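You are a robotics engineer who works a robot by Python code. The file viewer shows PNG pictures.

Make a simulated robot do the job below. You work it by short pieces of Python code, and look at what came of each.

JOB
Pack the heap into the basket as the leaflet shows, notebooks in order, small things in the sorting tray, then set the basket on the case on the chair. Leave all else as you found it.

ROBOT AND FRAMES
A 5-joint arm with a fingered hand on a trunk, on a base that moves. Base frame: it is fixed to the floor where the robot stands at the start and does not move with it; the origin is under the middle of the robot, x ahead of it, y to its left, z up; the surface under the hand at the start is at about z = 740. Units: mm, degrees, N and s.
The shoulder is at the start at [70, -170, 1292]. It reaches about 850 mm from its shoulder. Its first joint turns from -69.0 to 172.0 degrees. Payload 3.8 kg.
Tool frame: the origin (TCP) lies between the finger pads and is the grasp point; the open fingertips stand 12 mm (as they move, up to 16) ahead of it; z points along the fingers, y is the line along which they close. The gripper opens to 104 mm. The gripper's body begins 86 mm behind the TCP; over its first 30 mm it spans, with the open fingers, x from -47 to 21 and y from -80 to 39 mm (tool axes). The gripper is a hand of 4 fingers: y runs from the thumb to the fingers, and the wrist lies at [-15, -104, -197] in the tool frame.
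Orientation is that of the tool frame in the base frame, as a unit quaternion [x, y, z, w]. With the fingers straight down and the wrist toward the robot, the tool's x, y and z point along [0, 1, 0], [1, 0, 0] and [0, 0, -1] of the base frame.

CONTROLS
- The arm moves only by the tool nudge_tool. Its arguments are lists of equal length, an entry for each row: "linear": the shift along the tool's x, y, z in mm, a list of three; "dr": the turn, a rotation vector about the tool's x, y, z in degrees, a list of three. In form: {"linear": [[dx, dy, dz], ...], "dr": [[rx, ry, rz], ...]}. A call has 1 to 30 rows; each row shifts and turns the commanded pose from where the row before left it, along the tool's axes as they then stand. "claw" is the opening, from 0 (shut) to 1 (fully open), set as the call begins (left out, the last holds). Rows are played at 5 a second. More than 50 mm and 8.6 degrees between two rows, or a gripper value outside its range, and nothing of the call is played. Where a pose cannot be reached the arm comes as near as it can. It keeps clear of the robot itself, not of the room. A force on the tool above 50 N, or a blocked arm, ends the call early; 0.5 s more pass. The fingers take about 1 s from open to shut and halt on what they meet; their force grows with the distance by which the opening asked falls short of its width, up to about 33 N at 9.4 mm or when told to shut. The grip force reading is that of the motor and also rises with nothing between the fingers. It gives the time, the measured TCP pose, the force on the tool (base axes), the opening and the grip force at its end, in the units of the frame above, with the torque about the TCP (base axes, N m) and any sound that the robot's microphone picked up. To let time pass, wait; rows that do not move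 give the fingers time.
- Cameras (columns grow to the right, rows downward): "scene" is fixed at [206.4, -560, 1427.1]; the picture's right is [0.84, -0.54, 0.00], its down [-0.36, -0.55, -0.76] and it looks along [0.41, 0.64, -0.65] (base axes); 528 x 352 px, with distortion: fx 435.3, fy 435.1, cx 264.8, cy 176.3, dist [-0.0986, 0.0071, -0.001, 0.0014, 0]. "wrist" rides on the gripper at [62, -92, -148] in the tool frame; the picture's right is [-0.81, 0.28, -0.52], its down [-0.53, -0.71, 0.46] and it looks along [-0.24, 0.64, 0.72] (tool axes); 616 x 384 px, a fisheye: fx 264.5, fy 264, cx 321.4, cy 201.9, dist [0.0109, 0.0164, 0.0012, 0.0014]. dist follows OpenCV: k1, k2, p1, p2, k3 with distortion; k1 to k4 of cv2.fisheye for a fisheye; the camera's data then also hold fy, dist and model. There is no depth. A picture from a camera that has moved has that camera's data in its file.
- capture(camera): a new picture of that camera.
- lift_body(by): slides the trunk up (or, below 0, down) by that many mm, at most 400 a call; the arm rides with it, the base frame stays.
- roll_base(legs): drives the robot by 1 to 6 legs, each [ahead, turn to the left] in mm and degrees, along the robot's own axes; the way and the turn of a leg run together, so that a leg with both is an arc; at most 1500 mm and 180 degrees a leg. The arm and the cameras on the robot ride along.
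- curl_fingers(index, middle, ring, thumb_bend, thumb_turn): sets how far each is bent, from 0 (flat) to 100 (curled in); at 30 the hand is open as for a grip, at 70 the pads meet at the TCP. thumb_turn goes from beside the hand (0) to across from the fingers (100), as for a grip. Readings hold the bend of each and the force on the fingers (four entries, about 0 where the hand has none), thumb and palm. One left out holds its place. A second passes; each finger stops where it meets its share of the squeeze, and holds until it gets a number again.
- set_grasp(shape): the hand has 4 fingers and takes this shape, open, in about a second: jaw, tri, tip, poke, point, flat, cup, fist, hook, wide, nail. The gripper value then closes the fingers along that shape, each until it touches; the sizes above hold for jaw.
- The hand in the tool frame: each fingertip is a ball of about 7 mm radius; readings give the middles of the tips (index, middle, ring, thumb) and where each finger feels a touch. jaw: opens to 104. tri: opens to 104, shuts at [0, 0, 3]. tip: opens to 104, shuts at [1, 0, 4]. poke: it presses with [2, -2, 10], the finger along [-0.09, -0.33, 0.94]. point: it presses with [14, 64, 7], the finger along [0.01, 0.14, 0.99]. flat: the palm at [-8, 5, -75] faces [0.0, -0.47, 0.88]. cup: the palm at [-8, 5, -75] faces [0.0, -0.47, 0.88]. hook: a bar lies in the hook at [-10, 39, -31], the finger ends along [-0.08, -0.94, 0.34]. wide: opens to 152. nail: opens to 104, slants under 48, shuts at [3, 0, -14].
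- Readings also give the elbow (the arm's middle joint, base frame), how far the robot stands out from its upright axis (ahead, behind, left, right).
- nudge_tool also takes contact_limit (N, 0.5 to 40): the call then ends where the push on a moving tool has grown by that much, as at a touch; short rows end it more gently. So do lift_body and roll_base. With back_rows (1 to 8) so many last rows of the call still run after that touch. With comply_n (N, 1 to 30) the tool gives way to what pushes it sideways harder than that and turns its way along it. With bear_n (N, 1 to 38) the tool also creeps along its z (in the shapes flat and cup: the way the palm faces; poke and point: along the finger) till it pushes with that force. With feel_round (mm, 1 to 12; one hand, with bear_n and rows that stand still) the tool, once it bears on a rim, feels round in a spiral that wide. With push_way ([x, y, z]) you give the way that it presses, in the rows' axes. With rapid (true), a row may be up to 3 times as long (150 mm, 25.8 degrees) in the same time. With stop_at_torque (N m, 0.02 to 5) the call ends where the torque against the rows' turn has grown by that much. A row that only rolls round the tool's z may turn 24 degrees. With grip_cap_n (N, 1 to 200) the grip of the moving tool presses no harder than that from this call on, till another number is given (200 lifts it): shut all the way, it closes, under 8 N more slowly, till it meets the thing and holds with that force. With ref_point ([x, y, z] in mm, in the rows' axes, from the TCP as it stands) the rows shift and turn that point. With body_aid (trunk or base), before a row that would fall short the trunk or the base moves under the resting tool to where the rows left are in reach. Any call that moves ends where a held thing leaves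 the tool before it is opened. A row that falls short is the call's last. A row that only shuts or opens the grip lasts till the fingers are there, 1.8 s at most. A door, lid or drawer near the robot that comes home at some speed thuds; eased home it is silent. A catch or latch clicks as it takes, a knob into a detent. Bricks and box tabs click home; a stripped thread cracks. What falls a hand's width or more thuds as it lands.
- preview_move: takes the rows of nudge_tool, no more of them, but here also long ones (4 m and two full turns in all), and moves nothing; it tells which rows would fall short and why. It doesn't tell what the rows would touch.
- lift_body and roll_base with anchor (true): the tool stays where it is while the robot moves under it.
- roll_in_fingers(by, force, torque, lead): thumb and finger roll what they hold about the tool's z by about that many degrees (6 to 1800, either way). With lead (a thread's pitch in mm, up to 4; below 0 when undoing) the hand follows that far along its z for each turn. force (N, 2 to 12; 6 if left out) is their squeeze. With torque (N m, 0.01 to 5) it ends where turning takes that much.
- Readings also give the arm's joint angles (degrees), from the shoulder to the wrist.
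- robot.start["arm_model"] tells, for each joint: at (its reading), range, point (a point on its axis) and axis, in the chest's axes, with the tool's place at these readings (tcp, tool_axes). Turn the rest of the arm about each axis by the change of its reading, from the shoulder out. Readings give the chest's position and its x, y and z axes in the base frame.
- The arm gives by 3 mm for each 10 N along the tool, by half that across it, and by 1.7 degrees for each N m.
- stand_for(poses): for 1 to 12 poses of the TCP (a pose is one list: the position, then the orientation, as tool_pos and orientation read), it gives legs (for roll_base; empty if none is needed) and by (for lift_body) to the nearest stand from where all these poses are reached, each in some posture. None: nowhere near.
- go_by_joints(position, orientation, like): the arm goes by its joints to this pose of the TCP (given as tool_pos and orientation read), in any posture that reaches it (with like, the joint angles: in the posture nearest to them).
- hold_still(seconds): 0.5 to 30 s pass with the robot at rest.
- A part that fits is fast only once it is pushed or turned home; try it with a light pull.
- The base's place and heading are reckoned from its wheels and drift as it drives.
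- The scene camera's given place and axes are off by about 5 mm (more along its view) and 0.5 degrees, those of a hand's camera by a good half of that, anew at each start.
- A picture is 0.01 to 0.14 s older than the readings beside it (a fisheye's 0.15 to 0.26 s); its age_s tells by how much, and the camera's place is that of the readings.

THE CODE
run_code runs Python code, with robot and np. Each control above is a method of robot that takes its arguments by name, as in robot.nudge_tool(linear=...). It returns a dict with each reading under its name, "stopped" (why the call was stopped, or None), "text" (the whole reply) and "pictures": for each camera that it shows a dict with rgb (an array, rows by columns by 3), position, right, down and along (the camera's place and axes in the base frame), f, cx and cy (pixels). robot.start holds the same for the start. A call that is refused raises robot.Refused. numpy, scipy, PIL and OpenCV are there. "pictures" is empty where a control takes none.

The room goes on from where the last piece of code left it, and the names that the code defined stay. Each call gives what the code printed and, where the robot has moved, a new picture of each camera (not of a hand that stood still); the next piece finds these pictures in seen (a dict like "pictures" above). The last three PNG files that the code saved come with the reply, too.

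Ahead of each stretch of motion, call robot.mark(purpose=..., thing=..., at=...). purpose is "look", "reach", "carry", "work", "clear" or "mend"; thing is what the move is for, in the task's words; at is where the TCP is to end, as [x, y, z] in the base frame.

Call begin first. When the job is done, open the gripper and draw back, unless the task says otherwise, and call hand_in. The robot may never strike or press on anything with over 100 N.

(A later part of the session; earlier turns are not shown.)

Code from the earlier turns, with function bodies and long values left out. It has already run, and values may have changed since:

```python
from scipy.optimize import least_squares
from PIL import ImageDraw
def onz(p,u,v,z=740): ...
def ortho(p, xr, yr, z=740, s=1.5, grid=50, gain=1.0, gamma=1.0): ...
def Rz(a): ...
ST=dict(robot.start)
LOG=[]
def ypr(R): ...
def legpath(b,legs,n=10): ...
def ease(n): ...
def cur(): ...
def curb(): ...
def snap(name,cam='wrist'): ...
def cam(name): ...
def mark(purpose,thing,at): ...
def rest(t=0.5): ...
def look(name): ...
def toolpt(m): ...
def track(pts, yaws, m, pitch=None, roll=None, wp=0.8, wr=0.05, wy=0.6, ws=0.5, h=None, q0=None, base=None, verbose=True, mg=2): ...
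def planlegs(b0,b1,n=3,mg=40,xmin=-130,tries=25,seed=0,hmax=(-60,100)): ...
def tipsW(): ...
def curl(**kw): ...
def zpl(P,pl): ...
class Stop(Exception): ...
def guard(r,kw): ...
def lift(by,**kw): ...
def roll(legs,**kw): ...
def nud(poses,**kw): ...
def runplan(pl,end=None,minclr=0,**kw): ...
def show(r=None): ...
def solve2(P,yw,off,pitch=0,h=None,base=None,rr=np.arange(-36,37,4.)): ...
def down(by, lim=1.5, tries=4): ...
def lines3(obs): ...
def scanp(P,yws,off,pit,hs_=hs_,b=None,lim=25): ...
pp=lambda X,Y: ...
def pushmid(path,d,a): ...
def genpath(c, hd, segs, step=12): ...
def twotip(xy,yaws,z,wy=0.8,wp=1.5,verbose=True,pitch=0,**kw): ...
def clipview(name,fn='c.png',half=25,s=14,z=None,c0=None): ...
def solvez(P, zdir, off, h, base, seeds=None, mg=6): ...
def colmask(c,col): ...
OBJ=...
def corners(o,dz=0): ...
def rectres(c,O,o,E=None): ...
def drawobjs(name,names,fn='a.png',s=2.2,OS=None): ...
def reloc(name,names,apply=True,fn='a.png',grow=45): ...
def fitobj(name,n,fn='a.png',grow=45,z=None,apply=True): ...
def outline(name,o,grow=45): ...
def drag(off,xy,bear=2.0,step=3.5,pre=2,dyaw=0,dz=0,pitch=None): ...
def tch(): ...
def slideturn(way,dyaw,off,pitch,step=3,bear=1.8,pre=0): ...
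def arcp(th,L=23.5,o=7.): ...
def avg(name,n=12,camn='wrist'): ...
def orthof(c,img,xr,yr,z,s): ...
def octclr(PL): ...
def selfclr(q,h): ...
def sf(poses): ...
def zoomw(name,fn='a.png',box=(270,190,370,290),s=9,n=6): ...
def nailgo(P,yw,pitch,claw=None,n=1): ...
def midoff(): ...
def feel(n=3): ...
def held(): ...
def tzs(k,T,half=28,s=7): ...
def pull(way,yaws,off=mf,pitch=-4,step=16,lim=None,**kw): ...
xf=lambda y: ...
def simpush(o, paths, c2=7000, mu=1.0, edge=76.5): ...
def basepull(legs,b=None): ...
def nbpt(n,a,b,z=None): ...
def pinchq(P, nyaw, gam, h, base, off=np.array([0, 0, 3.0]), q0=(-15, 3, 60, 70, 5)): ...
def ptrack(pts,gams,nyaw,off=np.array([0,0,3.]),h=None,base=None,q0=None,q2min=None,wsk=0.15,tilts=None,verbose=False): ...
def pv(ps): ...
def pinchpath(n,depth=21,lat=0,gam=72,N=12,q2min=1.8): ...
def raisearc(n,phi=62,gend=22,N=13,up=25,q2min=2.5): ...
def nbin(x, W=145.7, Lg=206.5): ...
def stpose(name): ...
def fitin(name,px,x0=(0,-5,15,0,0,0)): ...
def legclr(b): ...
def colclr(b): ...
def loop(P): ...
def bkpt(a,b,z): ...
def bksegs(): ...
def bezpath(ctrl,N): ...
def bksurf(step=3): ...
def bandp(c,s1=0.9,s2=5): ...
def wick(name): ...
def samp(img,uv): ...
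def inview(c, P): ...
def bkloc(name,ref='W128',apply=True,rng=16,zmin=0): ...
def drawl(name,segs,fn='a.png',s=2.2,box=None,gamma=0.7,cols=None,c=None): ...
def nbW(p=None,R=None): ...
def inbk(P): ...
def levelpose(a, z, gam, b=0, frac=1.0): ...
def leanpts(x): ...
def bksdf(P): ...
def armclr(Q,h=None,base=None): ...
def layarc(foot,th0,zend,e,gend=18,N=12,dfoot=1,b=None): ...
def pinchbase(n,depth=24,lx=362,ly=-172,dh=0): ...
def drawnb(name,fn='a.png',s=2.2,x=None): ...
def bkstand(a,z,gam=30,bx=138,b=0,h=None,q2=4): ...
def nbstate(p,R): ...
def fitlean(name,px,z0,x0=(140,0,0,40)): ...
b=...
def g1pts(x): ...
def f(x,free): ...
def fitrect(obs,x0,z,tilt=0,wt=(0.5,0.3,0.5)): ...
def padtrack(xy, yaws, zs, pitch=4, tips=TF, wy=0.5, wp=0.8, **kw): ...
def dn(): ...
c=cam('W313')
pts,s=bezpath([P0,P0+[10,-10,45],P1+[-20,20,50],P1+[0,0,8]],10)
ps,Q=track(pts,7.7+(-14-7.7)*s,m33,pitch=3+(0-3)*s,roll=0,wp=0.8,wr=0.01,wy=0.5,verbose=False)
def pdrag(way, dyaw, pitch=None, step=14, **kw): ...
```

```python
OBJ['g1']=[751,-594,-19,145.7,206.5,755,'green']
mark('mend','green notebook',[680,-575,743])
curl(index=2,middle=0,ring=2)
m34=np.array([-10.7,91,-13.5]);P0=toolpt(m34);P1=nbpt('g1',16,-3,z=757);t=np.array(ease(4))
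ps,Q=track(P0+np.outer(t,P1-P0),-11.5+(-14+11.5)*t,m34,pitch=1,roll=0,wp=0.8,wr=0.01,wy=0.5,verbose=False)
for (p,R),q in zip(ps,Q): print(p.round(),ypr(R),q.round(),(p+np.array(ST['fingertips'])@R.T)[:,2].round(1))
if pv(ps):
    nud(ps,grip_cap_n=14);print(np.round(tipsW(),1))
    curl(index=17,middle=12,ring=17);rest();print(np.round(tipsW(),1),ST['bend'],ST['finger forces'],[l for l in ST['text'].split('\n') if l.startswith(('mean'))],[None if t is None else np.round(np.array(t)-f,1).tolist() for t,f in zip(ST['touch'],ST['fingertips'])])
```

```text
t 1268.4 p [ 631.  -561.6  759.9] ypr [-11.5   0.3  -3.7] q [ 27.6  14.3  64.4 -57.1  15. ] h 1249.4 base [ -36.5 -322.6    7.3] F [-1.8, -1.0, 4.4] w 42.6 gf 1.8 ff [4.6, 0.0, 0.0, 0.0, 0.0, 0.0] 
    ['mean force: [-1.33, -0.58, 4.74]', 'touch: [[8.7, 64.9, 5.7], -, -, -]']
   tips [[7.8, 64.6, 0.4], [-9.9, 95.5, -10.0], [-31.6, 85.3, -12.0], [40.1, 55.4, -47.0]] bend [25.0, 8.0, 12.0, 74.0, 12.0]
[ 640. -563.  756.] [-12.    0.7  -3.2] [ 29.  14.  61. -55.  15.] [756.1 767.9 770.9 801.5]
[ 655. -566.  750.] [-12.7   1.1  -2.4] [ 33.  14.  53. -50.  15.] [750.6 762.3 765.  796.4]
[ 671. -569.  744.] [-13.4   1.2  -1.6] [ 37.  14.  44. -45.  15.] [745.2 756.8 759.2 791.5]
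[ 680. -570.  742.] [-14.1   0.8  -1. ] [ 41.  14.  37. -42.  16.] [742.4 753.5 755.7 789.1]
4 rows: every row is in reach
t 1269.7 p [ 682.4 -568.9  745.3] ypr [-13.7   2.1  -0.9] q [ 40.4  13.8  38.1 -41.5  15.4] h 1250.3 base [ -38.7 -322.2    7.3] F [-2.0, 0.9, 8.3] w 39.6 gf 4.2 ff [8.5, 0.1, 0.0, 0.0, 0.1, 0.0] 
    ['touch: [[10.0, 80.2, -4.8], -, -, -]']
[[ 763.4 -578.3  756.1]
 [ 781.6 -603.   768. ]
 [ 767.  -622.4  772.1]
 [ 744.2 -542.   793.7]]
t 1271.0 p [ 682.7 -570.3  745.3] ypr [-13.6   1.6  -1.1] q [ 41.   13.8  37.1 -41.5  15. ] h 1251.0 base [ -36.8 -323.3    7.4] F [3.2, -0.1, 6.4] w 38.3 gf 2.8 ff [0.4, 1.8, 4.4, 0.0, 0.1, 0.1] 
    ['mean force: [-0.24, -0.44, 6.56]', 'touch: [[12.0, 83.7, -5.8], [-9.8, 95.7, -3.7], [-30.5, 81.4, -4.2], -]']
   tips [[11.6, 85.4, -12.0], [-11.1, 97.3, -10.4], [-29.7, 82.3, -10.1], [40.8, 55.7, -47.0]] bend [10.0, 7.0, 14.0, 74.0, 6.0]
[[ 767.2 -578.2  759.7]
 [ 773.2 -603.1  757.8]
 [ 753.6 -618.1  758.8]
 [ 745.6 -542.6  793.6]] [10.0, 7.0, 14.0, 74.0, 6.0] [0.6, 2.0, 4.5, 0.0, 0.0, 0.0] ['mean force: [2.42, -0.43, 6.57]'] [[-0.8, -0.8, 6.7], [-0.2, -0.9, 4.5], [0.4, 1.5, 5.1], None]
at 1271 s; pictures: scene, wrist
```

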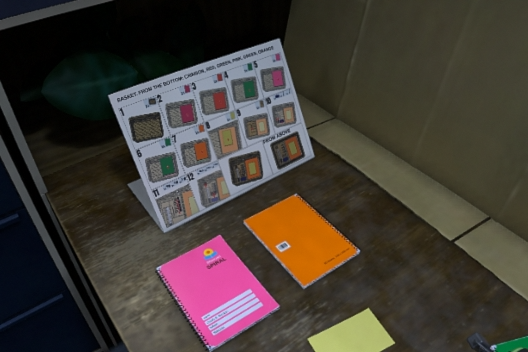

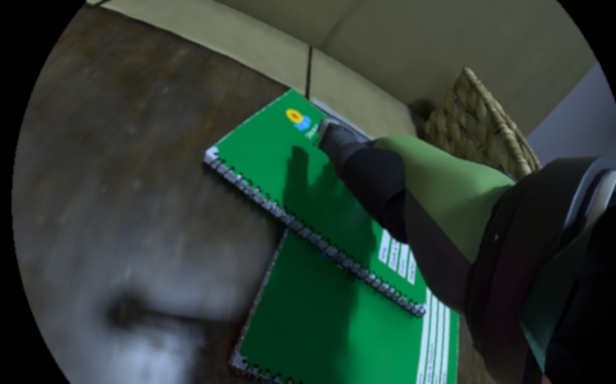

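```python
snap('W316');x0_=fitrect({'W316':[(205,154),(291,89.5),(np.nan,np.nan),(424,311)]},[750,-590,-18],753,4,wt=(0.3,0.2,0.5))
mark('work','green notebook',[300,-490,745])
pdrag([[-39,9,2.5]],2,step=10);snap('W317');print([None if t is None else np.round(np.array(t)-f,1).tolist() for t,f in zip(ST['touch'],ST['fingertips'])]);drawobjs('W317',['g1','g2'])
```

```text
[ 750.7 -594.9  751.8  -18.6    3.6   -1. ] [ 0.1 -0.  -0.1 -0.2  0.   0.1 -0.4 -0.1 -0.5]
end [-11.5   1.7  -3.1] [ 30.  14.  58. -51.  15.]
6 rows: every row is in reach
t 1273.2 p [ 641.7 -566.5  747.5] ypr [-11.7   1.8  -3. ] q [ 29.2  14.2  58.6 -51.4  15.2] h 1250.9 base [ -36.9 -323.3    7.4] F [1.9, 0.4, 6.1] w 37.4 gf 3.8 ff [0.8, 2.3, 2.6, 0.1, 0.1, 0.1] 
    ['touch: [[14.5, 84.3, -5.0], [-11.0, 95.7, -4.8], [-30.5, 80.4, -3.3], -]']
[[726.1, -569.3, 761.1], [732.6, -596.5, 759.8], [713.6, -609.7, 759.4]] [10.0, 7.0, 16.0, 74.0, 6.0] [0.9, 2.5, 2.7, 0.0, 0.0, 0.0] ['mean force: [1.38, -0.25, 5.84]']
[[-0.2, 0.8, 6.5], [0.0, 1.1, 4.9], [-0.3, -1.0, 3.5], None]
at 1274 s; pictures: scene, wrist, a.png
```

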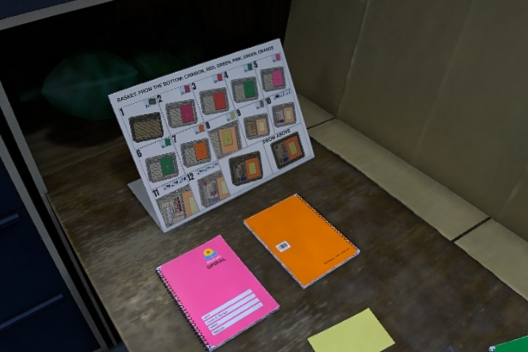

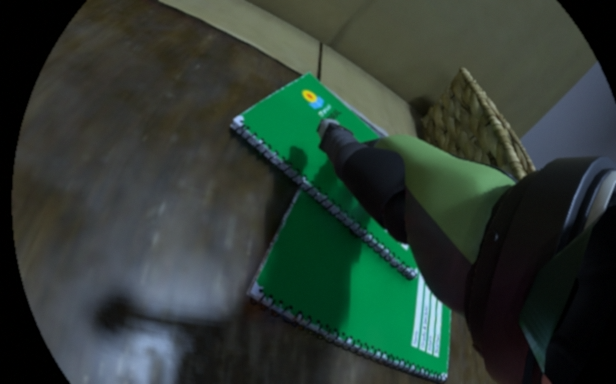

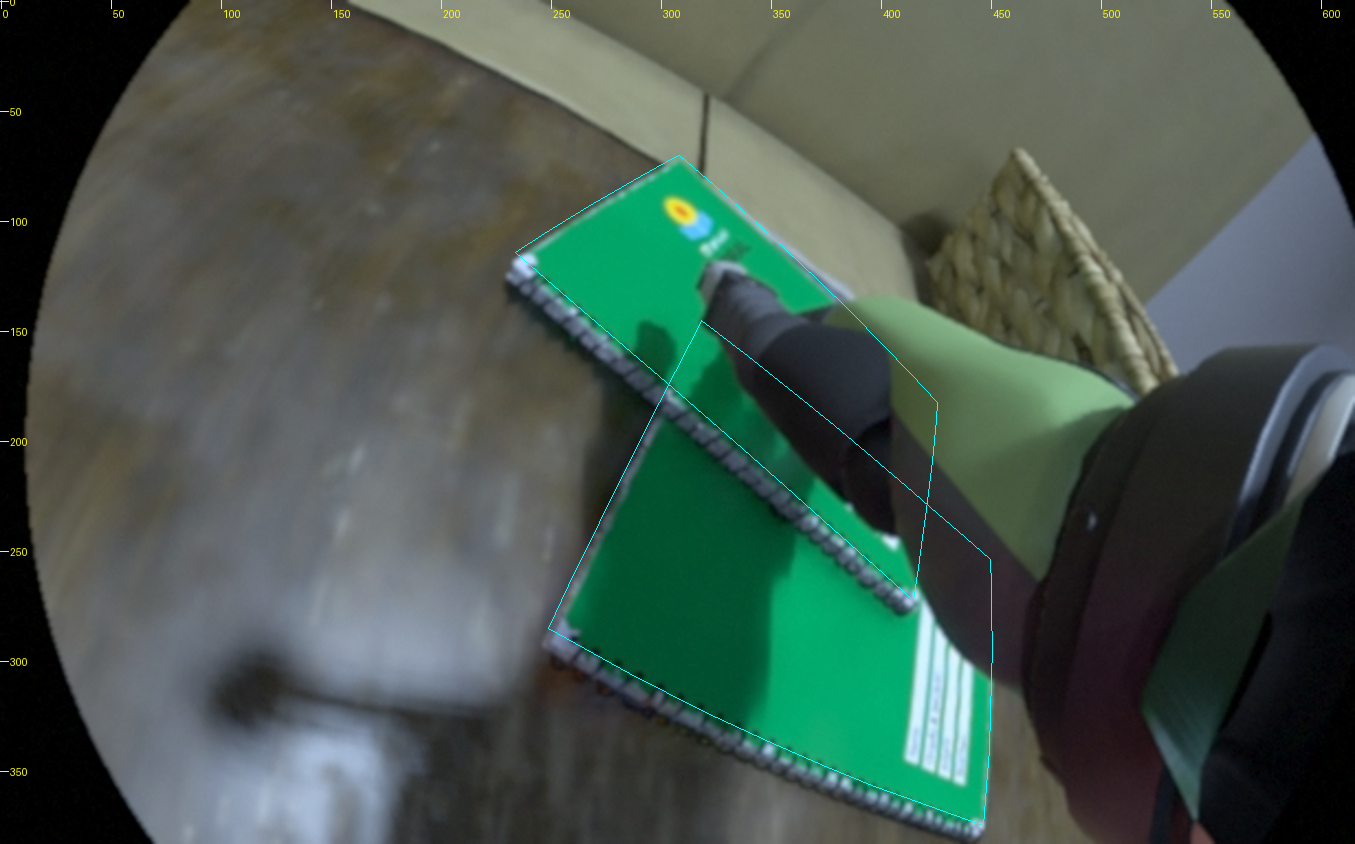

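```python
x0_=fitrect({'W317':[(231,119),(308,73),(np.nan,np.nan),(416,273)]},[750,-590,-18],753,1,wt=(0.3,0.2,0.5));fitobj('W317','g2',apply=False,fn=None)
TJ=np.array([[6,59,3],[-11,59,4],[-28,60,0.]]);mj=TJ.mean(0)
bH=np.array([105,-205,-20.]);print(colclr(bH))
scanp([829,-617,749],[-24,-20,-16],mj,10,hs_=np.arange(1160,1301,10.),b=bH,lim=15)
scanp([520,-510,749],[-24,-20,-16],mj,10,hs_=np.arange(1160,1301,10.),b=bH,lim=15)
for hm in ((-75,15),(-30,70)):
    L=planlegs(curb(),bH,n=3,mg=40,hmax=hm,xmin=-160)
    P=legpath(curb(),L,n=3);print([np.round((Rz(b[2])@[560,-200,0])[:2]+b[:2]).tolist() for b in P])
```

```text
[ 750.  -594.3  754.2  -19.6   -0.9   -2.1] [ 0.3 -0.1 -0.3 -0.1 -0.2  0.2  0.4 -0.4 -1.1]
g2 [ 644.7 -638.   -13.1] moved [-3.1 -0.  -0.6] n 171 inl 0.75
93.32746291797851
  pit 10 yaw -24 [(1160, 6), (1180, 5), (1200, 5)]
  pit 10 yaw -20 [(1160, 2), (1180, 2), (1200, 2)]
  pit 10 yaw -16 [(1160, -1), (1180, -1), (1200, -1)]
  pit 10 yaw -24 [(1160, 6), (1180, 6), (1200, 5), (1220, 5), (1240, 5), (1260, 5), (1280, 5), (1300, 5)]
  pit 10 yaw -20 [(1160, 2), (1180, 2), (1200, 2), (1220, 1), (1240, 1), (1260, 1), (1280, 1), (1300, 1)]
  pit 10 yaw -16 [(1160, -1), (1180, -1), (1200, -1), (1220, -1), (1240, -1), (1260, -1), (1280, -2), (1300, -2)]
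legs [[122.1, -81.1], [-365.7, 9.0], [246.4, 44.8]] cost 4.12 via [[57.0, -385.0, -74.0], [-72.0, -43.0, -65.0], [105.0, -205.0, -20.0]] col 40
[[544.0, -450.0], [463.0, -705.0], [275.0, -895.0], [21.0, -978.0], [15.0, -863.0], [3.0, -749.0], [-15.0, -635.0], [180.0, -669.0], [377.0, -652.0], [563.0, -584.0]]
legs [[153.6, 29.8], [128.1, -32.9], [-118.7, -24.3]] cost 2.2 via [[104.0, -266.0, 37.0], [222.0, -221.0, 4.0], [105.0, -205.0, -20.0]] col 40
[[544.0, -450.0], [607.0, -337.0], [650.0, -215.0], [671.0, -87.0], [731.0, -175.0], [773.0, -274.0], [795.0, -379.0], [728.0, -458.0], [650.0, -527.0], [563.0, -584.0]]
at 1274 s; pictures: none, as the robot has not moved
```

```python
OBJ['g2'][:3]=[646,-638,-12.8];OBJ['g1'][:3]=[750.3,-594.3,-19]
L=planlegs(curb(),bH,n=2,mg=45,hmax=(-30,70),xmin=-160)
P=legpath(curb(),L,n=4);print([np.round((Rz(b[2])@[540,-250,0])[:2]+b[:2]).tolist() for b in P],P[:,0].max())
c=cam('W292');print('leaflet foot',onz(c,72,77,741).round(),onz(c,233,82,741).round())
P0=toolpt(mj);b=curb();P1=np.r_[b[:2],0]+Rz(b[2])@[560,-250,835];pts,s=bezpath([P0,P0+[-5,0,60],P1+[60,0,0],P1],7)
ps,Q=track(pts,-11.7+(-2+11.7)*s,mj,pitch=2+6*s,roll=0,wp=0.8,wr=0.01,wy=0.5,verbose=False);print(Q[-1].round(),ypr(ps[-1][1]));pv(ps)
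```

```text
Traceback (most recent call last):
  File "code617", line 2, in <module>
    L=planlegs(curb(),bH,n=2,mg=45,hmax=(-30,70),xmin=-160)
  File "code248", line 15, in planlegs
    L=best_.x.reshape(n,2)*[100,10];P=legpath(b0,L,n=6);print('legs',np.round(L,1).tolist(),'cost',round(best_.fun,2),'via',np.round(P[6::6]).tolist(),'col',round(min(colclr(b) for b in P)));return L
      ^^^^^^^
AttributeError: 'NoneType' object has no attribute 'x'
at 1274 s; pictures: none, as the robot has not moved
```

```python
def threeleg(b0,b1,a1,d1=0,d3=0):
    def f(x): return legpath(b0,[[d1,x[0]],[x[1],x[2]],[d3,x[3]]],n=6)[-1]-b1
    r=least_squares(lambda x:np.r_[f(x),0.05*(x[2]-a1)],[30,180,a1,-50]);x=r.x;L=[[d1,x[0]],[x[1],x[2]],[d3,x[3]]];P=legpath(b0,L,n=6)
    print(np.round(L,1).tolist(),'col',round(min(colclr(b) for b in P)),'max heading',P[:,2].max().round(),'min',P[:,2].min().round());return L
L=threeleg(curb(),bH,0,d1=30,d3=20)
P=legpath(curb(),L,n=3);print([np.round((Rz(b[2])@[560,-250,0])[:2]+b[:2]).tolist() for b in P],P[:,0].max())
c=cam('W292');print('leaflet foot',onz(c,72,77,741).round(),onz(c,233,82,741).round())
P0=toolpt(mj);b=curb();P1=np.r_[b[:2],0]+Rz(b[2])@[560,-250,835];pts,s=bezpath([P0,P0+[-5,0,60],P1+[60,0,0],P1],7)
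ps,Q=track(pts,-11.7+(-2+11.7)*s,mj,pitch=2+6*s,roll=0,wp=0.8,wr=0.01,wy=0.5,verbose=False);print(Q[-1].round(),ypr(ps[-1][1]));pv(ps)
```

```text
[[30.0, 38.7], [140.1, -0.0], [20.0, -66.1]] col 68 max heading 46.0 min -20.0
[[550.0, -500.0], [585.0, -362.0], [587.0, -220.0], [558.0, -80.0], [590.0, -47.0], [623.0, -13.0], [655.0, 20.0], [705.0, -206.0], [667.0, -434.0], [546.0, -631.0]] 104.99999999999807
leaflet foot [365.  70. 741.] [791. 114. 741.]
[  1.  11. 114. -72.  13.] [-2.   7.7 -1.7]
7 rows: every row is in reach
at 1274 s; pictures: scene, wrist
```

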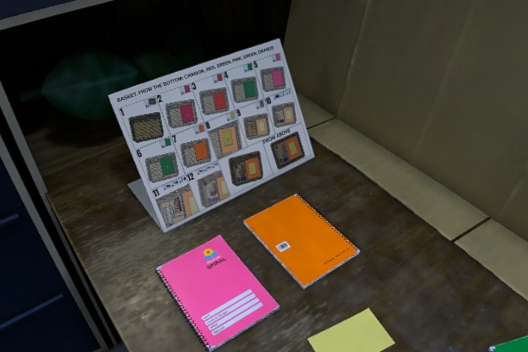

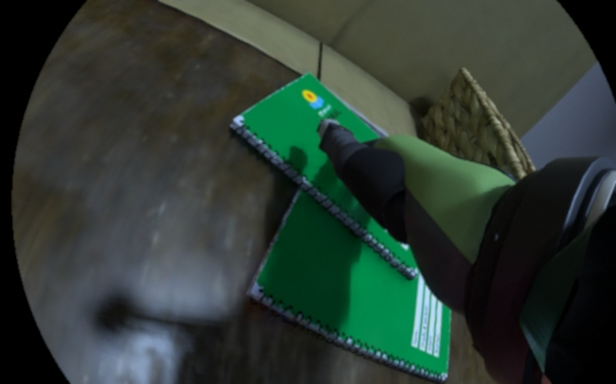

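```python
P1=np.r_[b[:2],0]+Rz(b[2])@[560,-290,840];pts,s=bezpath([P0,P0+[-5,0,60],P1+[60,0,0],P1],7)
ps,Q=track(pts,-11.7+(-6+11.7)*s,mj,pitch=2+6*s,roll=0,wp=0.8,wr=0.01,wy=0.5,verbose=False)
mark('mend','green notebook',[775,-598,745])
if pv(ps):
    nud(ps);curl(index=30,middle=30,ring=30);roll(L);look('W318');print(ST['fingertips'],ST['bend']);reloc('W318',['g2','g1'],apply=False)
```

```text
7 rows: every row is in reach
t 1275.6 p [ 498.  -517.   832.7] ypr [-6.4  6.2 -2.9] q [  2.6  15.  113.5 -75.1  17.8] h 1250.4 base [ -37.3 -323.     7.4] F [0.2, -0.5, 0.0] w 37.1 gf 0.1 ff [0.1, 0.0, 0.0, 0.0, 0.0, 0.0] 
t 1276.8 p [ 498.5 -516.6  832.6] ypr [-6.3  6.1 -3. ] q [  2.7  14.9 113.4 -75.2  17.8] h 1250.4 base [ -37.3 -322.9    7.4] F [0.5, -0.7, -0.6] w 44.8 gf 0.0 ff [0.0, 0.1, 0.0, 0.0, 0.1, 0.1] 
    ['mean force: [0.05, -0.2, 0.1]']
   tips [[5.8, 62.8, 2.4], [-10.8, 71.3, 4.1], [-27.6, 59.9, -0.1], [39.9, 55.8, -47.3]] bend [28.0, 22.0, 30.0, 74.0, 19.0]
t 1282.7 p [ 502.4 -613.3  832.5] ypr [-32.4   6.3  -3.3] q [  2.5  15.  113.5 -74.9  17.5] h 1249.9 base [ 109.9 -204.2  -19. ] F [0.1, 0.3, -0.2] w 46.2 gf 0.1 ff [0.0, 0.1, 0.1, 0.0, 0.1, 0.0] 
[[5.5, 57.2, 2.6], [-11.7, 59.4, 3.8], [-27.6, 59.9, -0.1], [39.9, 55.8, -47.3]] [31.0, 30.0, 30.0, 34.0, 23.0]
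reloc shift [-7.  -5.4 -0.3] at [ 687.5 -580.8] inliers {'g2': 104, 'g1': 100} 0.61
at 1283 s; pictures: scene, wrist, a.png
```

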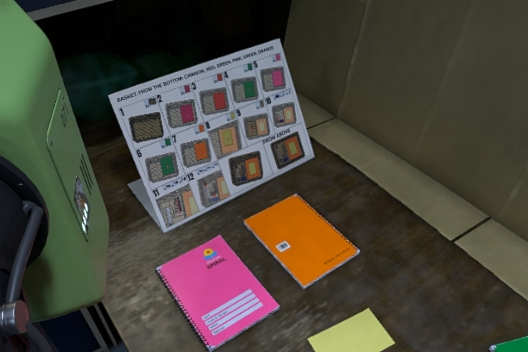

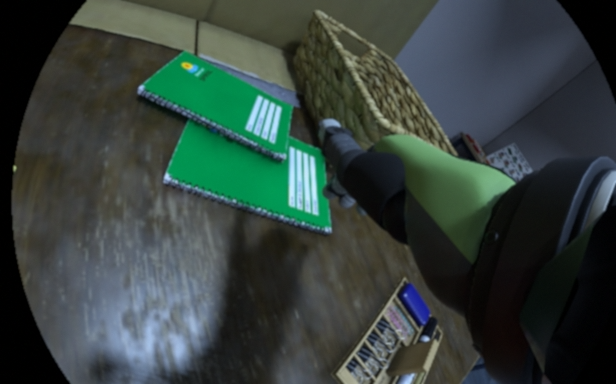

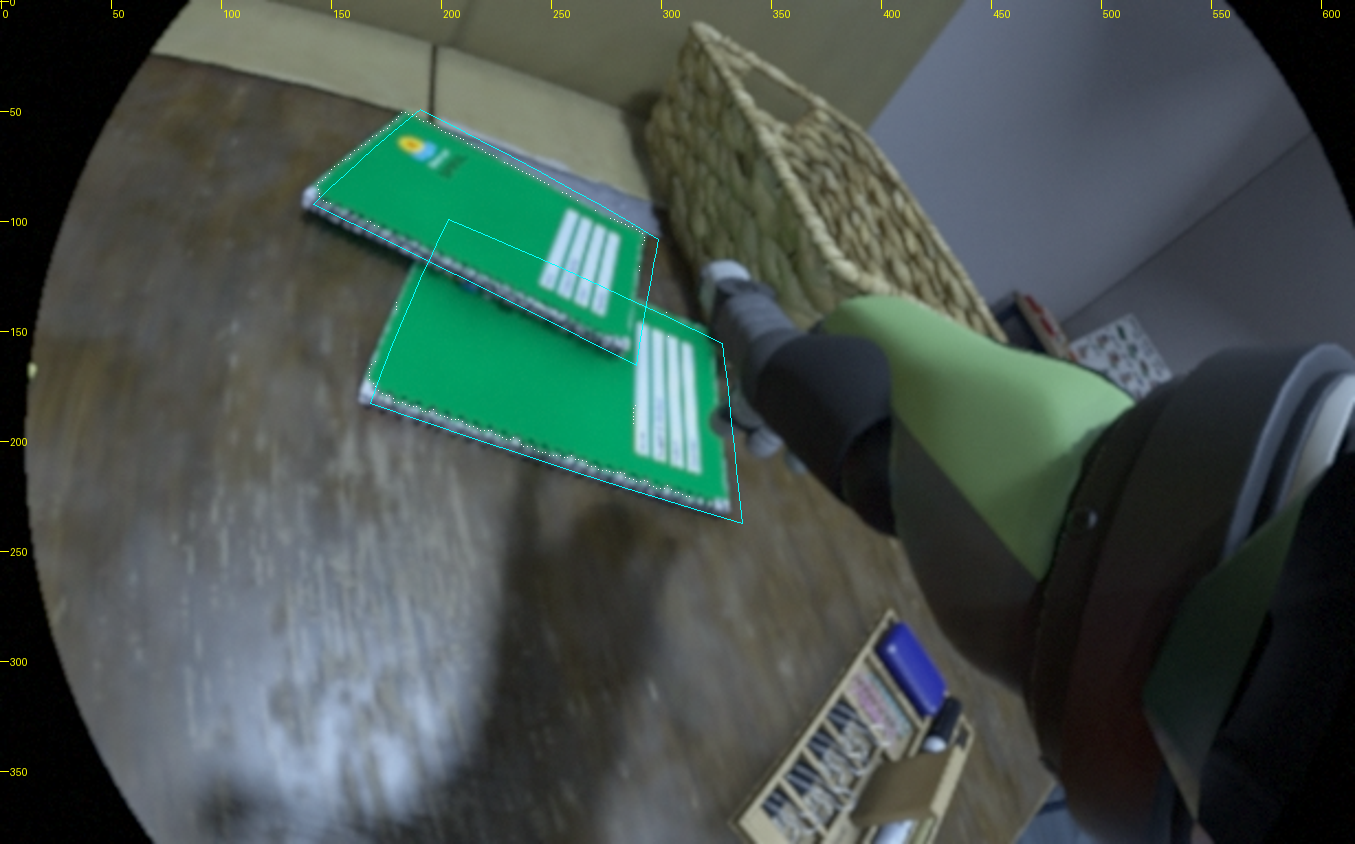

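```python
reloc('W318',['g2'],fn='b.png');x1=fitrect({'W318':[(137,87),(184,50.5),(293.5,106),(285.5,155)]},[750,-590,-18],754,5,wt=(0.5,0.3,0.5))
OBJ['g1'][:3]=[x1[0],x1[1],x1[3]]
TJ=np.array(ST['fingertips'][:3]);mj=TJ.mean(0)
P0=toolpt(mj);P1=nbpt('g1',73+7+7,-8,z=749+52);print(P1)
pts,s=bezpath([P0,P0+[80,60,0],P1+[-60,25,10],P1],9)
ps,Q=track(pts,-32.4+(-23.5+32.4)*s,mj,pitch=6+4*s,roll=0,wp=0.8,wr=0.01,wy=0.5,verbose=False)
for (p,R),q in zip(ps,Q): print(p.round(),ypr(R),q.round(),(p+np.array(ST['fingertips'])@R.T)[:,2].round(1))
print(armclr(Q));pv(ps)
im=ortho(cam('W318'),(700,900),(-720,-480),z=742,s=4,grid=20,gamma=0.7);d=ImageDraw.Draw(im)
for T in ps[-1][0]+TJ@ps[-1][1].T: x,y=(-480-T[1])*4,(900-T[0])*4;d.ellipse([x-28,y-28,x+28,y+28],outline='red')
im.save('a.png')
```

```text
reloc shift [-6.9 -4.2 -0.2] at [ 597.5 -595.5] inliers {'g2': 104} 0.9
base [ 104.2 -206.7  -19.2]
[ 751.  -590.8  754.1  -19.1    4.5   -1.8] [-0.  -0.5  0.3  0.5 -0.6 -0.8  0.2  0.7  0.  -0.1 -0.9]
[ 830.6 -626.8  801. ]
[ 508. -609.  833.] [-31.7   6.3  -2.3] [  4.  13. 112. -75.  16.] [836.  835.8 840.3 884.1]
[ 537. -595.  831.] [-30.9   6.7   0.3] [  7.  10. 108. -73.  14.] [835.1 834.1 838.  884.7]
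[ 575. -583.  827.] [-29.8   7.2   2.8] [ 12.   6. 102. -69.  13.] [832.2 830.5 833.7 883.2]
[ 615. -576.  822.] [-28.6   7.7   4.4] [ 17.   3.  93. -65.  11.] [827.8 825.7 828.4 879.6]
[ 655. -573.  816.] [-27.4   8.2   5.3] [ 22.   2.  83. -60.  10.] [822.4 820.  822.5 874.6]
[ 695. -575.  810.] [-26.1   8.8   5.6] [ 29.   0.  71. -54.   8.] [816.3 813.8 816.2 868.5]
[ 735. -580.  802.] [-25.    9.5   5.6] [ 37.  -0.  56. -46.   7.] [809.7 807.3 809.7 861.8]
[ 766. -587.  796.] [-24.2  10.3   5.2] [ 46.  -1.  37. -36.   7.] [804.3 802.  804.5 856. ]
[ 781. -593.  793.] [-23.6  10.8   4.6] [ 54.  -0.  19. -25.   6.] [801.6 799.4 802.1 852.8]
(array([163., 145., 121., 102.,  93.,  89.,  82.,  75.,  69.]), array([289., 275., 252., 227., 202., 177., 155., 138., 130.]), array([241., 227., 205., 182., 159., 139., 122., 112., 106.]))
9 rows: every row is in reach
at 1283 s; pictures: scene, wrist, b.png, a.png
```

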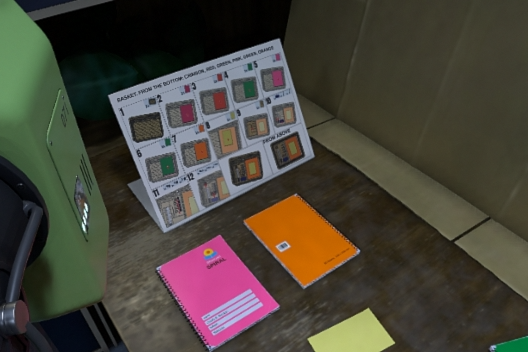

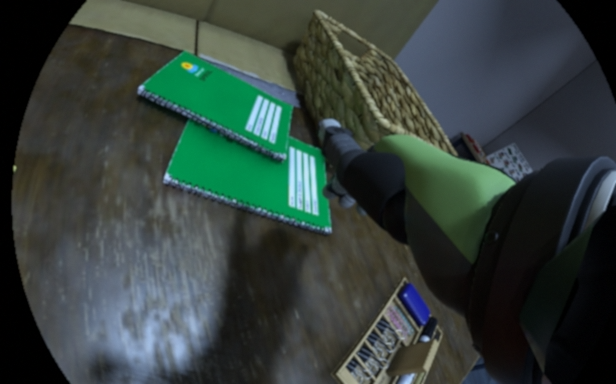

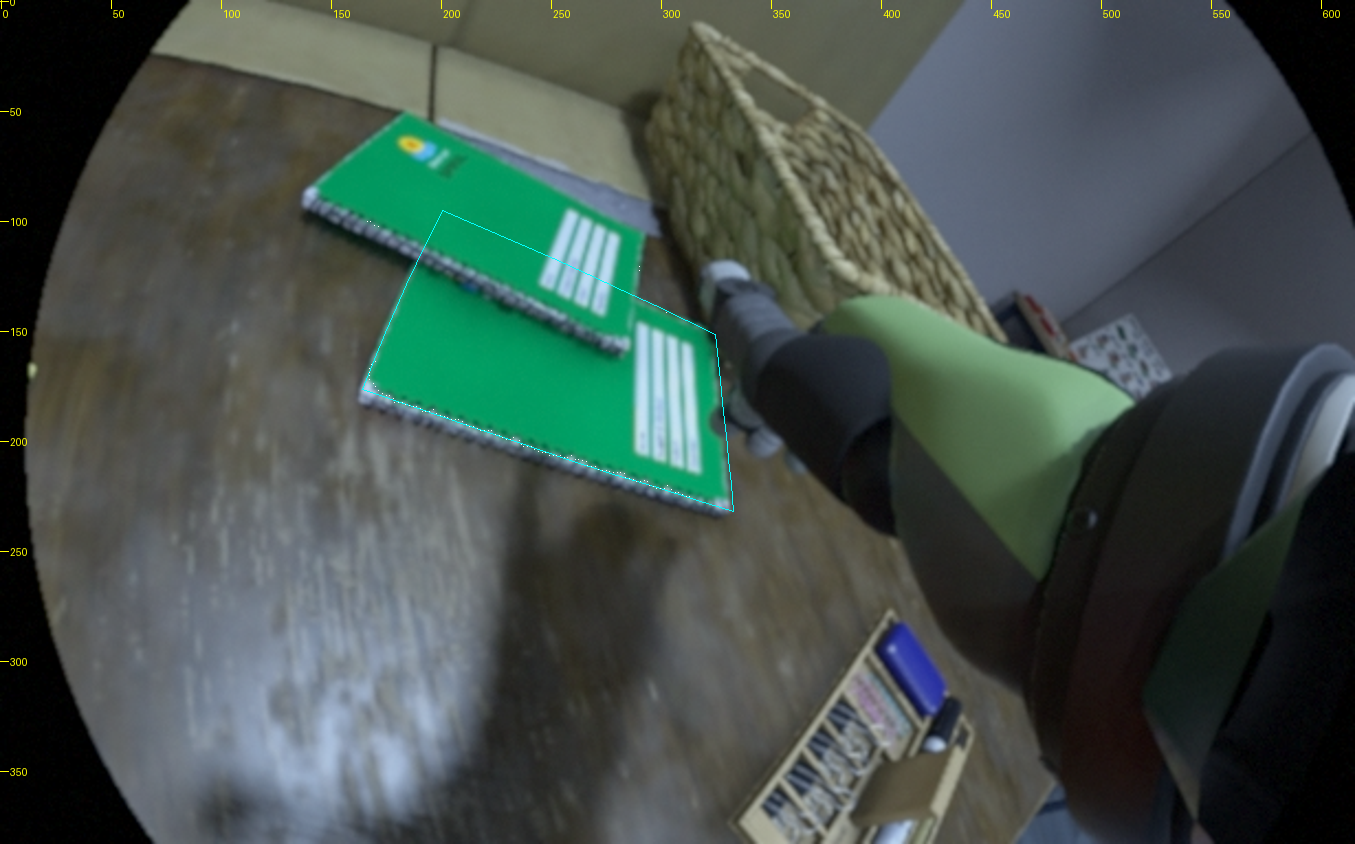

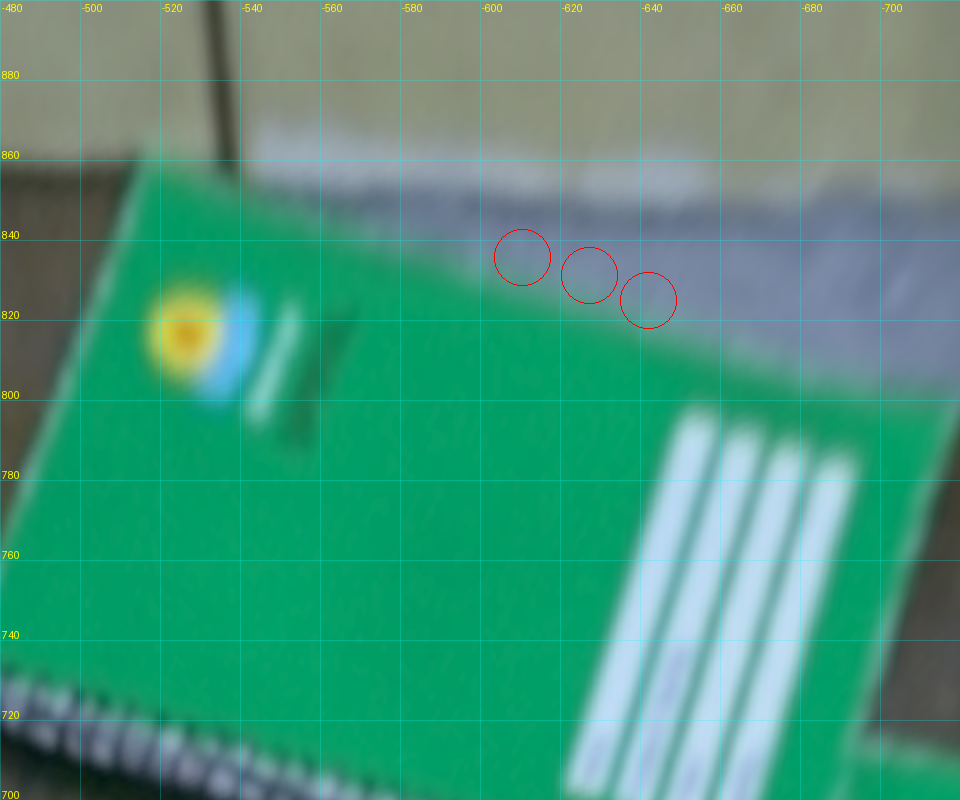

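```python
P1=nbpt('g1',73+7+7,-8,z=749+70)
pts,s=bezpath([P0,P0+[80,60,0],P1+[-60,25,5],P1],9)
ps,Q=track(pts,-32.4+(-23.5+32.4)*s,mj,pitch=6+4*s,roll=0,wp=0.8,wr=0.01,wy=0.5,verbose=False);print(Q[-1].round())
if pv(ps):
    nud(ps);lift(-52);look('W319');drawobjs('W319',['g1','g2']);print(np.round(tipsW(),1))
    x1=fitrect({'W319':[(np.nan,np.nan)]*4},[750,-590,-18],754,5) if False else None
```

```text
[ 52.  -0.  28. -34.   5.]
9 rows: every row is in reach
t 1285.5 p [ 784.2 -593.4  813.2] ypr [-23.5   9.2   4.4] q [ 53.3  -0.5  26.  -33.1   5.5] h 1249.9 base [ 104.4 -206.7  -19.2] F [-0.4, -0.1, 0.1] w 46.2 gf 0.1 ff [0.0, 0.1, 0.0, 0.0, 0.0, 0.0] 
t 1286.7 p [ 783.6 -595.6  760.7] ypr [-23.4   9.3   4.4] q [ 53.1  -0.5  26.5 -33.2   5.6] h 1197.9 base [ 105.7 -207.2  -19.2] F [0.4, 0.2, 0.8] w 46.2 gf 0.1 ff [0.1, 0.1, 0.1, 0.0, 0.1, 0.0] 
[[ 837.9 -613.   767.3]
 [ 833.4 -629.7  765.1]
 [ 827.1 -644.5  767.9]
 [ 841.  -581.1  818.7]]
at 1287 s; pictures: scene, wrist, a.png
```

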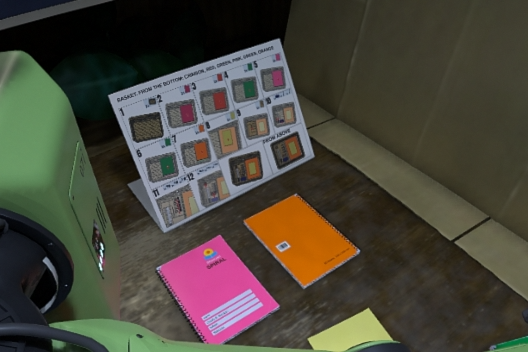

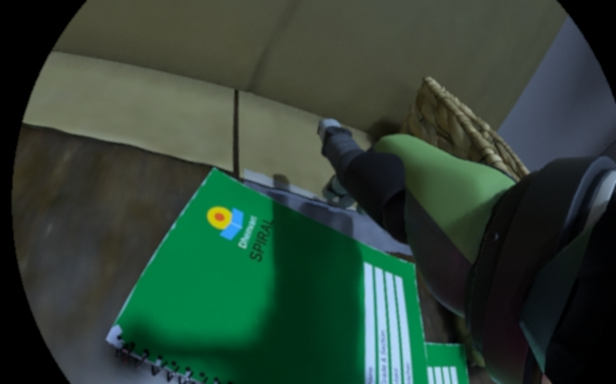

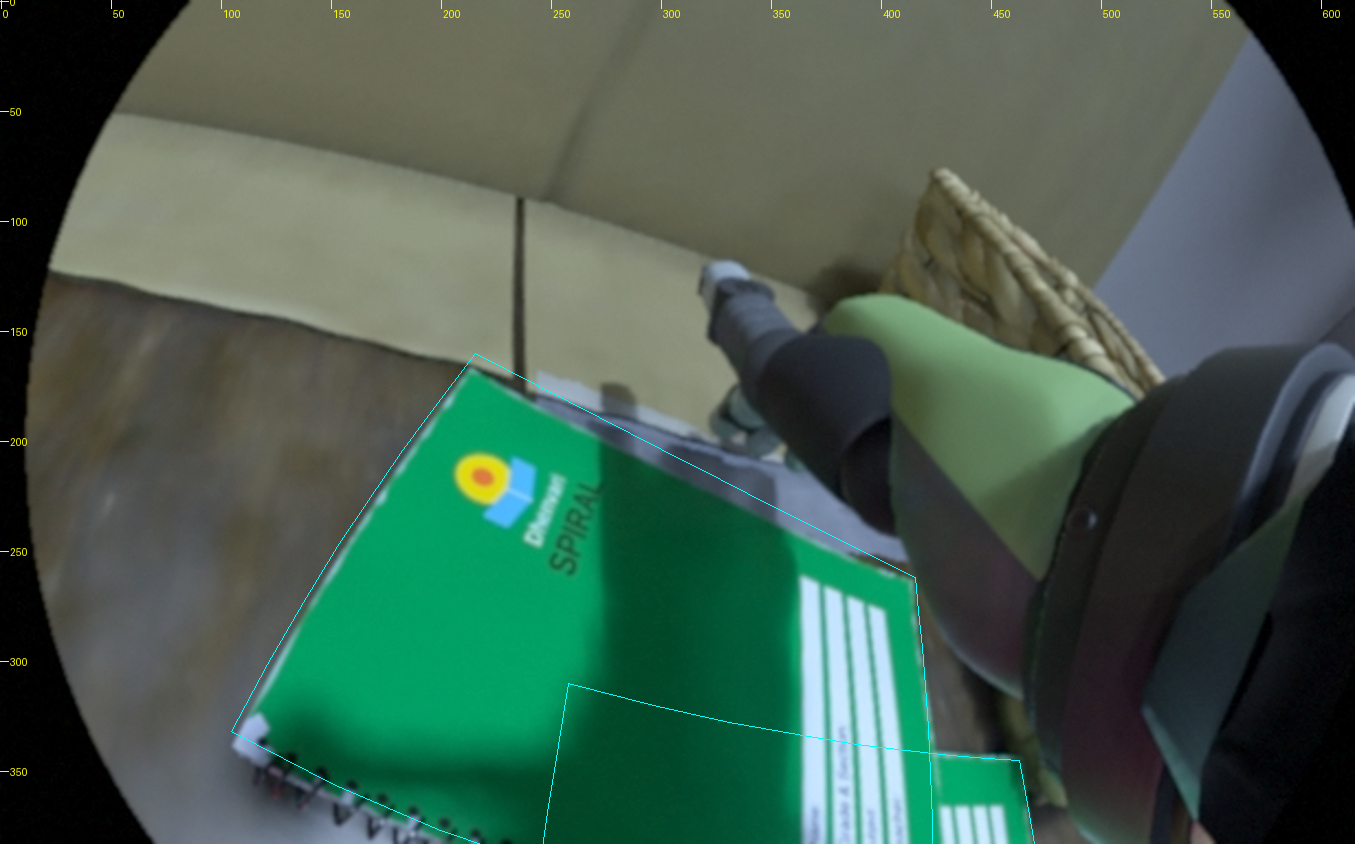

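```python
hit=down(-21,lim=1.5);rest();print(hit,np.round(tipsW(),1),ST['finger forces'],[l for l in ST['text'].split('\n') if l.startswith(('mean'))],[None if t is None else np.round(np.array(t)-f,1).tolist() for t,f in zip(ST.get('touch') or [],ST['fingertips'])])
```

```text
t 1289.3 p [ 784.1 -595.8  742.3] ypr [-23.2   9.6   4.4] q [ 53.   -0.5  26.8 -33.2   5.5] h 1177.7 base [ 103.7 -206.3  -19.2] F [0.3, -0.4, 0.2] w 46.2 gf 0.3 ff [0.0, 0.6, 0.0, 0.0, 0.0, 0.1] STOP the force on the tool changed by as much as was asked; the commanded pose is now the measured one
    ['touch: [-, [-17.4, 62.0, 10.5], -, -]']
True [[ 838.9 -615.   750.1]
 [ 834.5 -628.6  748.6]
 [ 828.1 -646.6  750.7]
 [ 841.6 -583.   801.5]] [0.0, 1.1, 0.0, 0.0, 0.0, 0.0] ['mean force: [0.2, -0.33, 1.08]'] [None, [-4.4, 2.6, 8.3], None, None]
at 1290 s; pictures: scene, wrist
```

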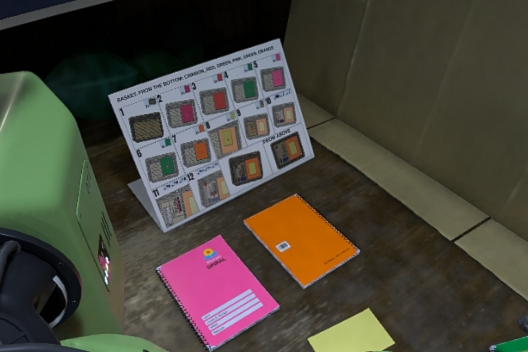

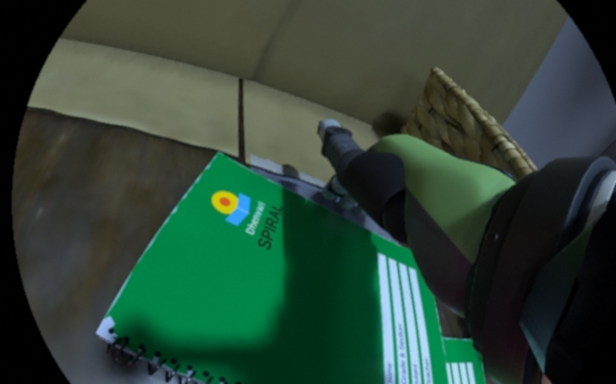

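```python
TJ=np.array(ST['fingertips'][:3]);mj=TJ.mean(0)
def ing(n,P): o=OBJ[n];return (Rz(-o[2])@np.r_[np.array(P[:2])-o[:2],0])[:2]
def hpull(way,yaws,pitch=10,step=16,**kw):
    P0=toolpt(mj);e=ypr(cur()[1]);W=np.vstack([P0,way]);Y=np.r_[e[0],yaws];S=np.r_[0,np.cumsum(np.linalg.norm(np.diff(W,axis=0),axis=1))]
    n=max(2,int(np.ceil(S[-1]/step))+1);s=np.array(ease(n))*S[-1];pts=np.stack([np.interp(s,S,W[:,k]) for k in range(3)],1)
    ps,Q=track(pts,np.interp(s,S,Y),mj,pitch=pitch,roll=e[2],wp=0.8,wr=0.01,wy=0.5,verbose=False);print('end',ypr(ps[-1][1]),Q[-1].round())
    if not pv(ps): raise Stop('short')
    nud(ps,**kw);rest();print(np.round(tipsW()[:3],1).tolist(),ST['finger forces'],[l for l in ST['text'].split('\n') if l.startswith(('mean'))],[None if t is None else np.round(np.array(t)-f).tolist() for t,f in zip(ST.get('touch') or [],ST['fingertips'])])
P0=toolpt(mj);print(P0,ing('g2',P0),ing('g1',P0));d_=Rz(166)@[1.,0,0];zt=P0[2]
mark('work','green notebook',[290,-470,745])
hpull([P0+d_*12+[0,0,0.8],P0+d_*98+[0,0,1.3]],[-23.3,-23.3],step=14);snap('W320')
OBJ['g1'][:2]=list(np.array(OBJ['g1'][:2])+d_[:2]*89);OBJ['g1'][5]=757.8;fitobj('W320','g1');drawobjs('W320',['g1','g2']);print(ing('g2',toolpt(mj)),ing('g1',toolpt(mj)),ing('g2',OBJ['g1']))
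```

```text
[ 833.8 -630.1  749.8] [181.4  49.4] [ 91.1 -10. ]
end [-23.3  10.    3.6] [ 27.   0.  75. -55.   5.]
9 rows: every row is in reach
t 1292.2 p [ 688.6 -573.   744.5] ypr [-23.4   9.8   3.7] q [ 27.1   0.2  74.8 -55.    5.2] h 1177.7 base [ 103.6 -206.3  -19.2] F [-0.3, 0.0, -1.2] w 48.0 gf 0.1 ff [0.3, 0.0, 0.1, 0.1, 0.0, 0.1] 
[[744.1, -590.3, 750.3], [737.7, -606.6, 748.4], [731.7, -621.9, 751.0]] [0.1, 0.0, 0.0, 0.0, 0.0, 0.1] ['mean force: [0.18, 0.05, -0.05]'] [None, [-2.0, 2.0, 8.0], None, None]
g1 [ 666.4 -555.   -28.1] moved [ 1.7 14.2 -9.1] n 268 inl 0.74
[81.9 52.1] [ 86.4 -10.9] [ 1.5 85.4]
at 1293 s; pictures: scene, wrist, a.png
```

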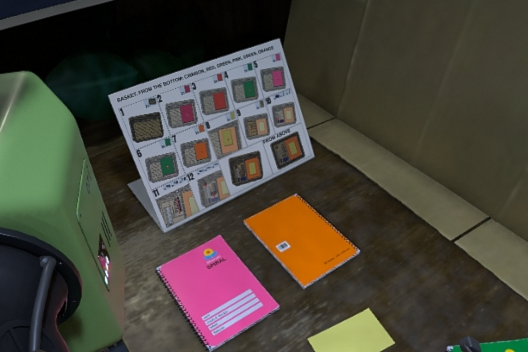

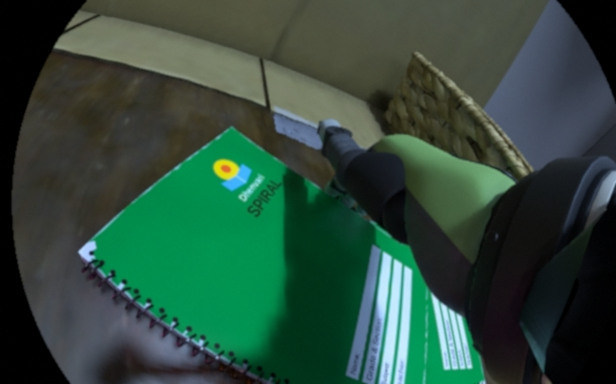

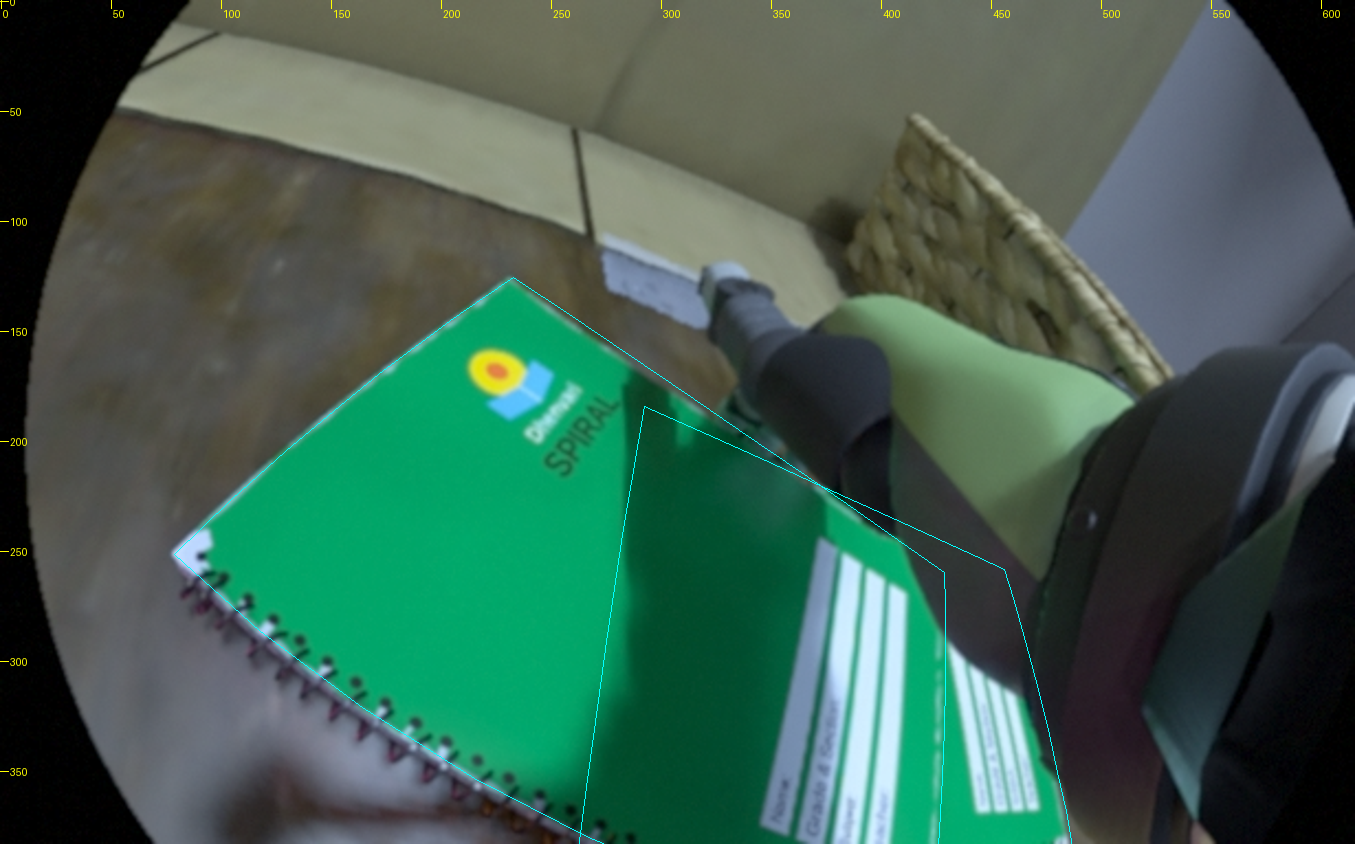

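```python
P0=toolpt(mj);e_=Rz(-12.8)@[0,-1.,0];d_=Rz(156.5)@[1.,0,0];P1=P0+e_*16+[0,0,0.5]
hpull([P1,P1+d_*130+[0,0,0.3]],[-23.4,-23.4],step=14);snap('W321')
for n in ('g1','g2'): OBJ[n][:2]=list(np.array(OBJ[n][:2])+d_[:2]*128)
OBJ['g2'][2]=-17;OBJ['g1'][2]=-32
fitobj('W321','g1',fn=None);drawobjs('W321',['g1','g2','card']);print(ing('g2',toolpt(mj)),ing('g1',toolpt(mj)),ing('g2',OBJ['g1']))
```

```text
end [-23.4  10.    3.1] [  5.   1. 106. -64.   5.]
12 rows: every row is in reach
t 1295.5 p [ 566.7 -537.   745. ] ypr [-23.2  10.7   2.7] q [  5.1   1.  106.3 -63.8   5.1] h 1177.9 base [ 104.3 -206.4  -19.2] F [2.4, 0.4, 3.1] w 45.4 gf 1.8 ff [0.1, 4.1, 0.0, 0.0, 0.0, 0.0] 
    ['touch: [-, [-13.0, 55.1, 6.9], -, -]']
[[622.9, -553.7, 754.0], [616.4, -570.4, 751.2], [610.4, -585.2, 755.2]] [0.0, 3.3, 0.1, 0.0, 0.0, 0.0] ['mean force: [2.23, 0.16, 3.11]'] [None, [-1.0, -4.0, 2.0], None, None]
g1 [ 548.  -514.4  -23.4] moved [ -1.  -10.5   8.6] n 328 inl 0.69
[78.4 43. ] [ 84.2 -22.8] [-2.7 75. ]
at 1296 s; pictures: scene, wrist, a.png
```

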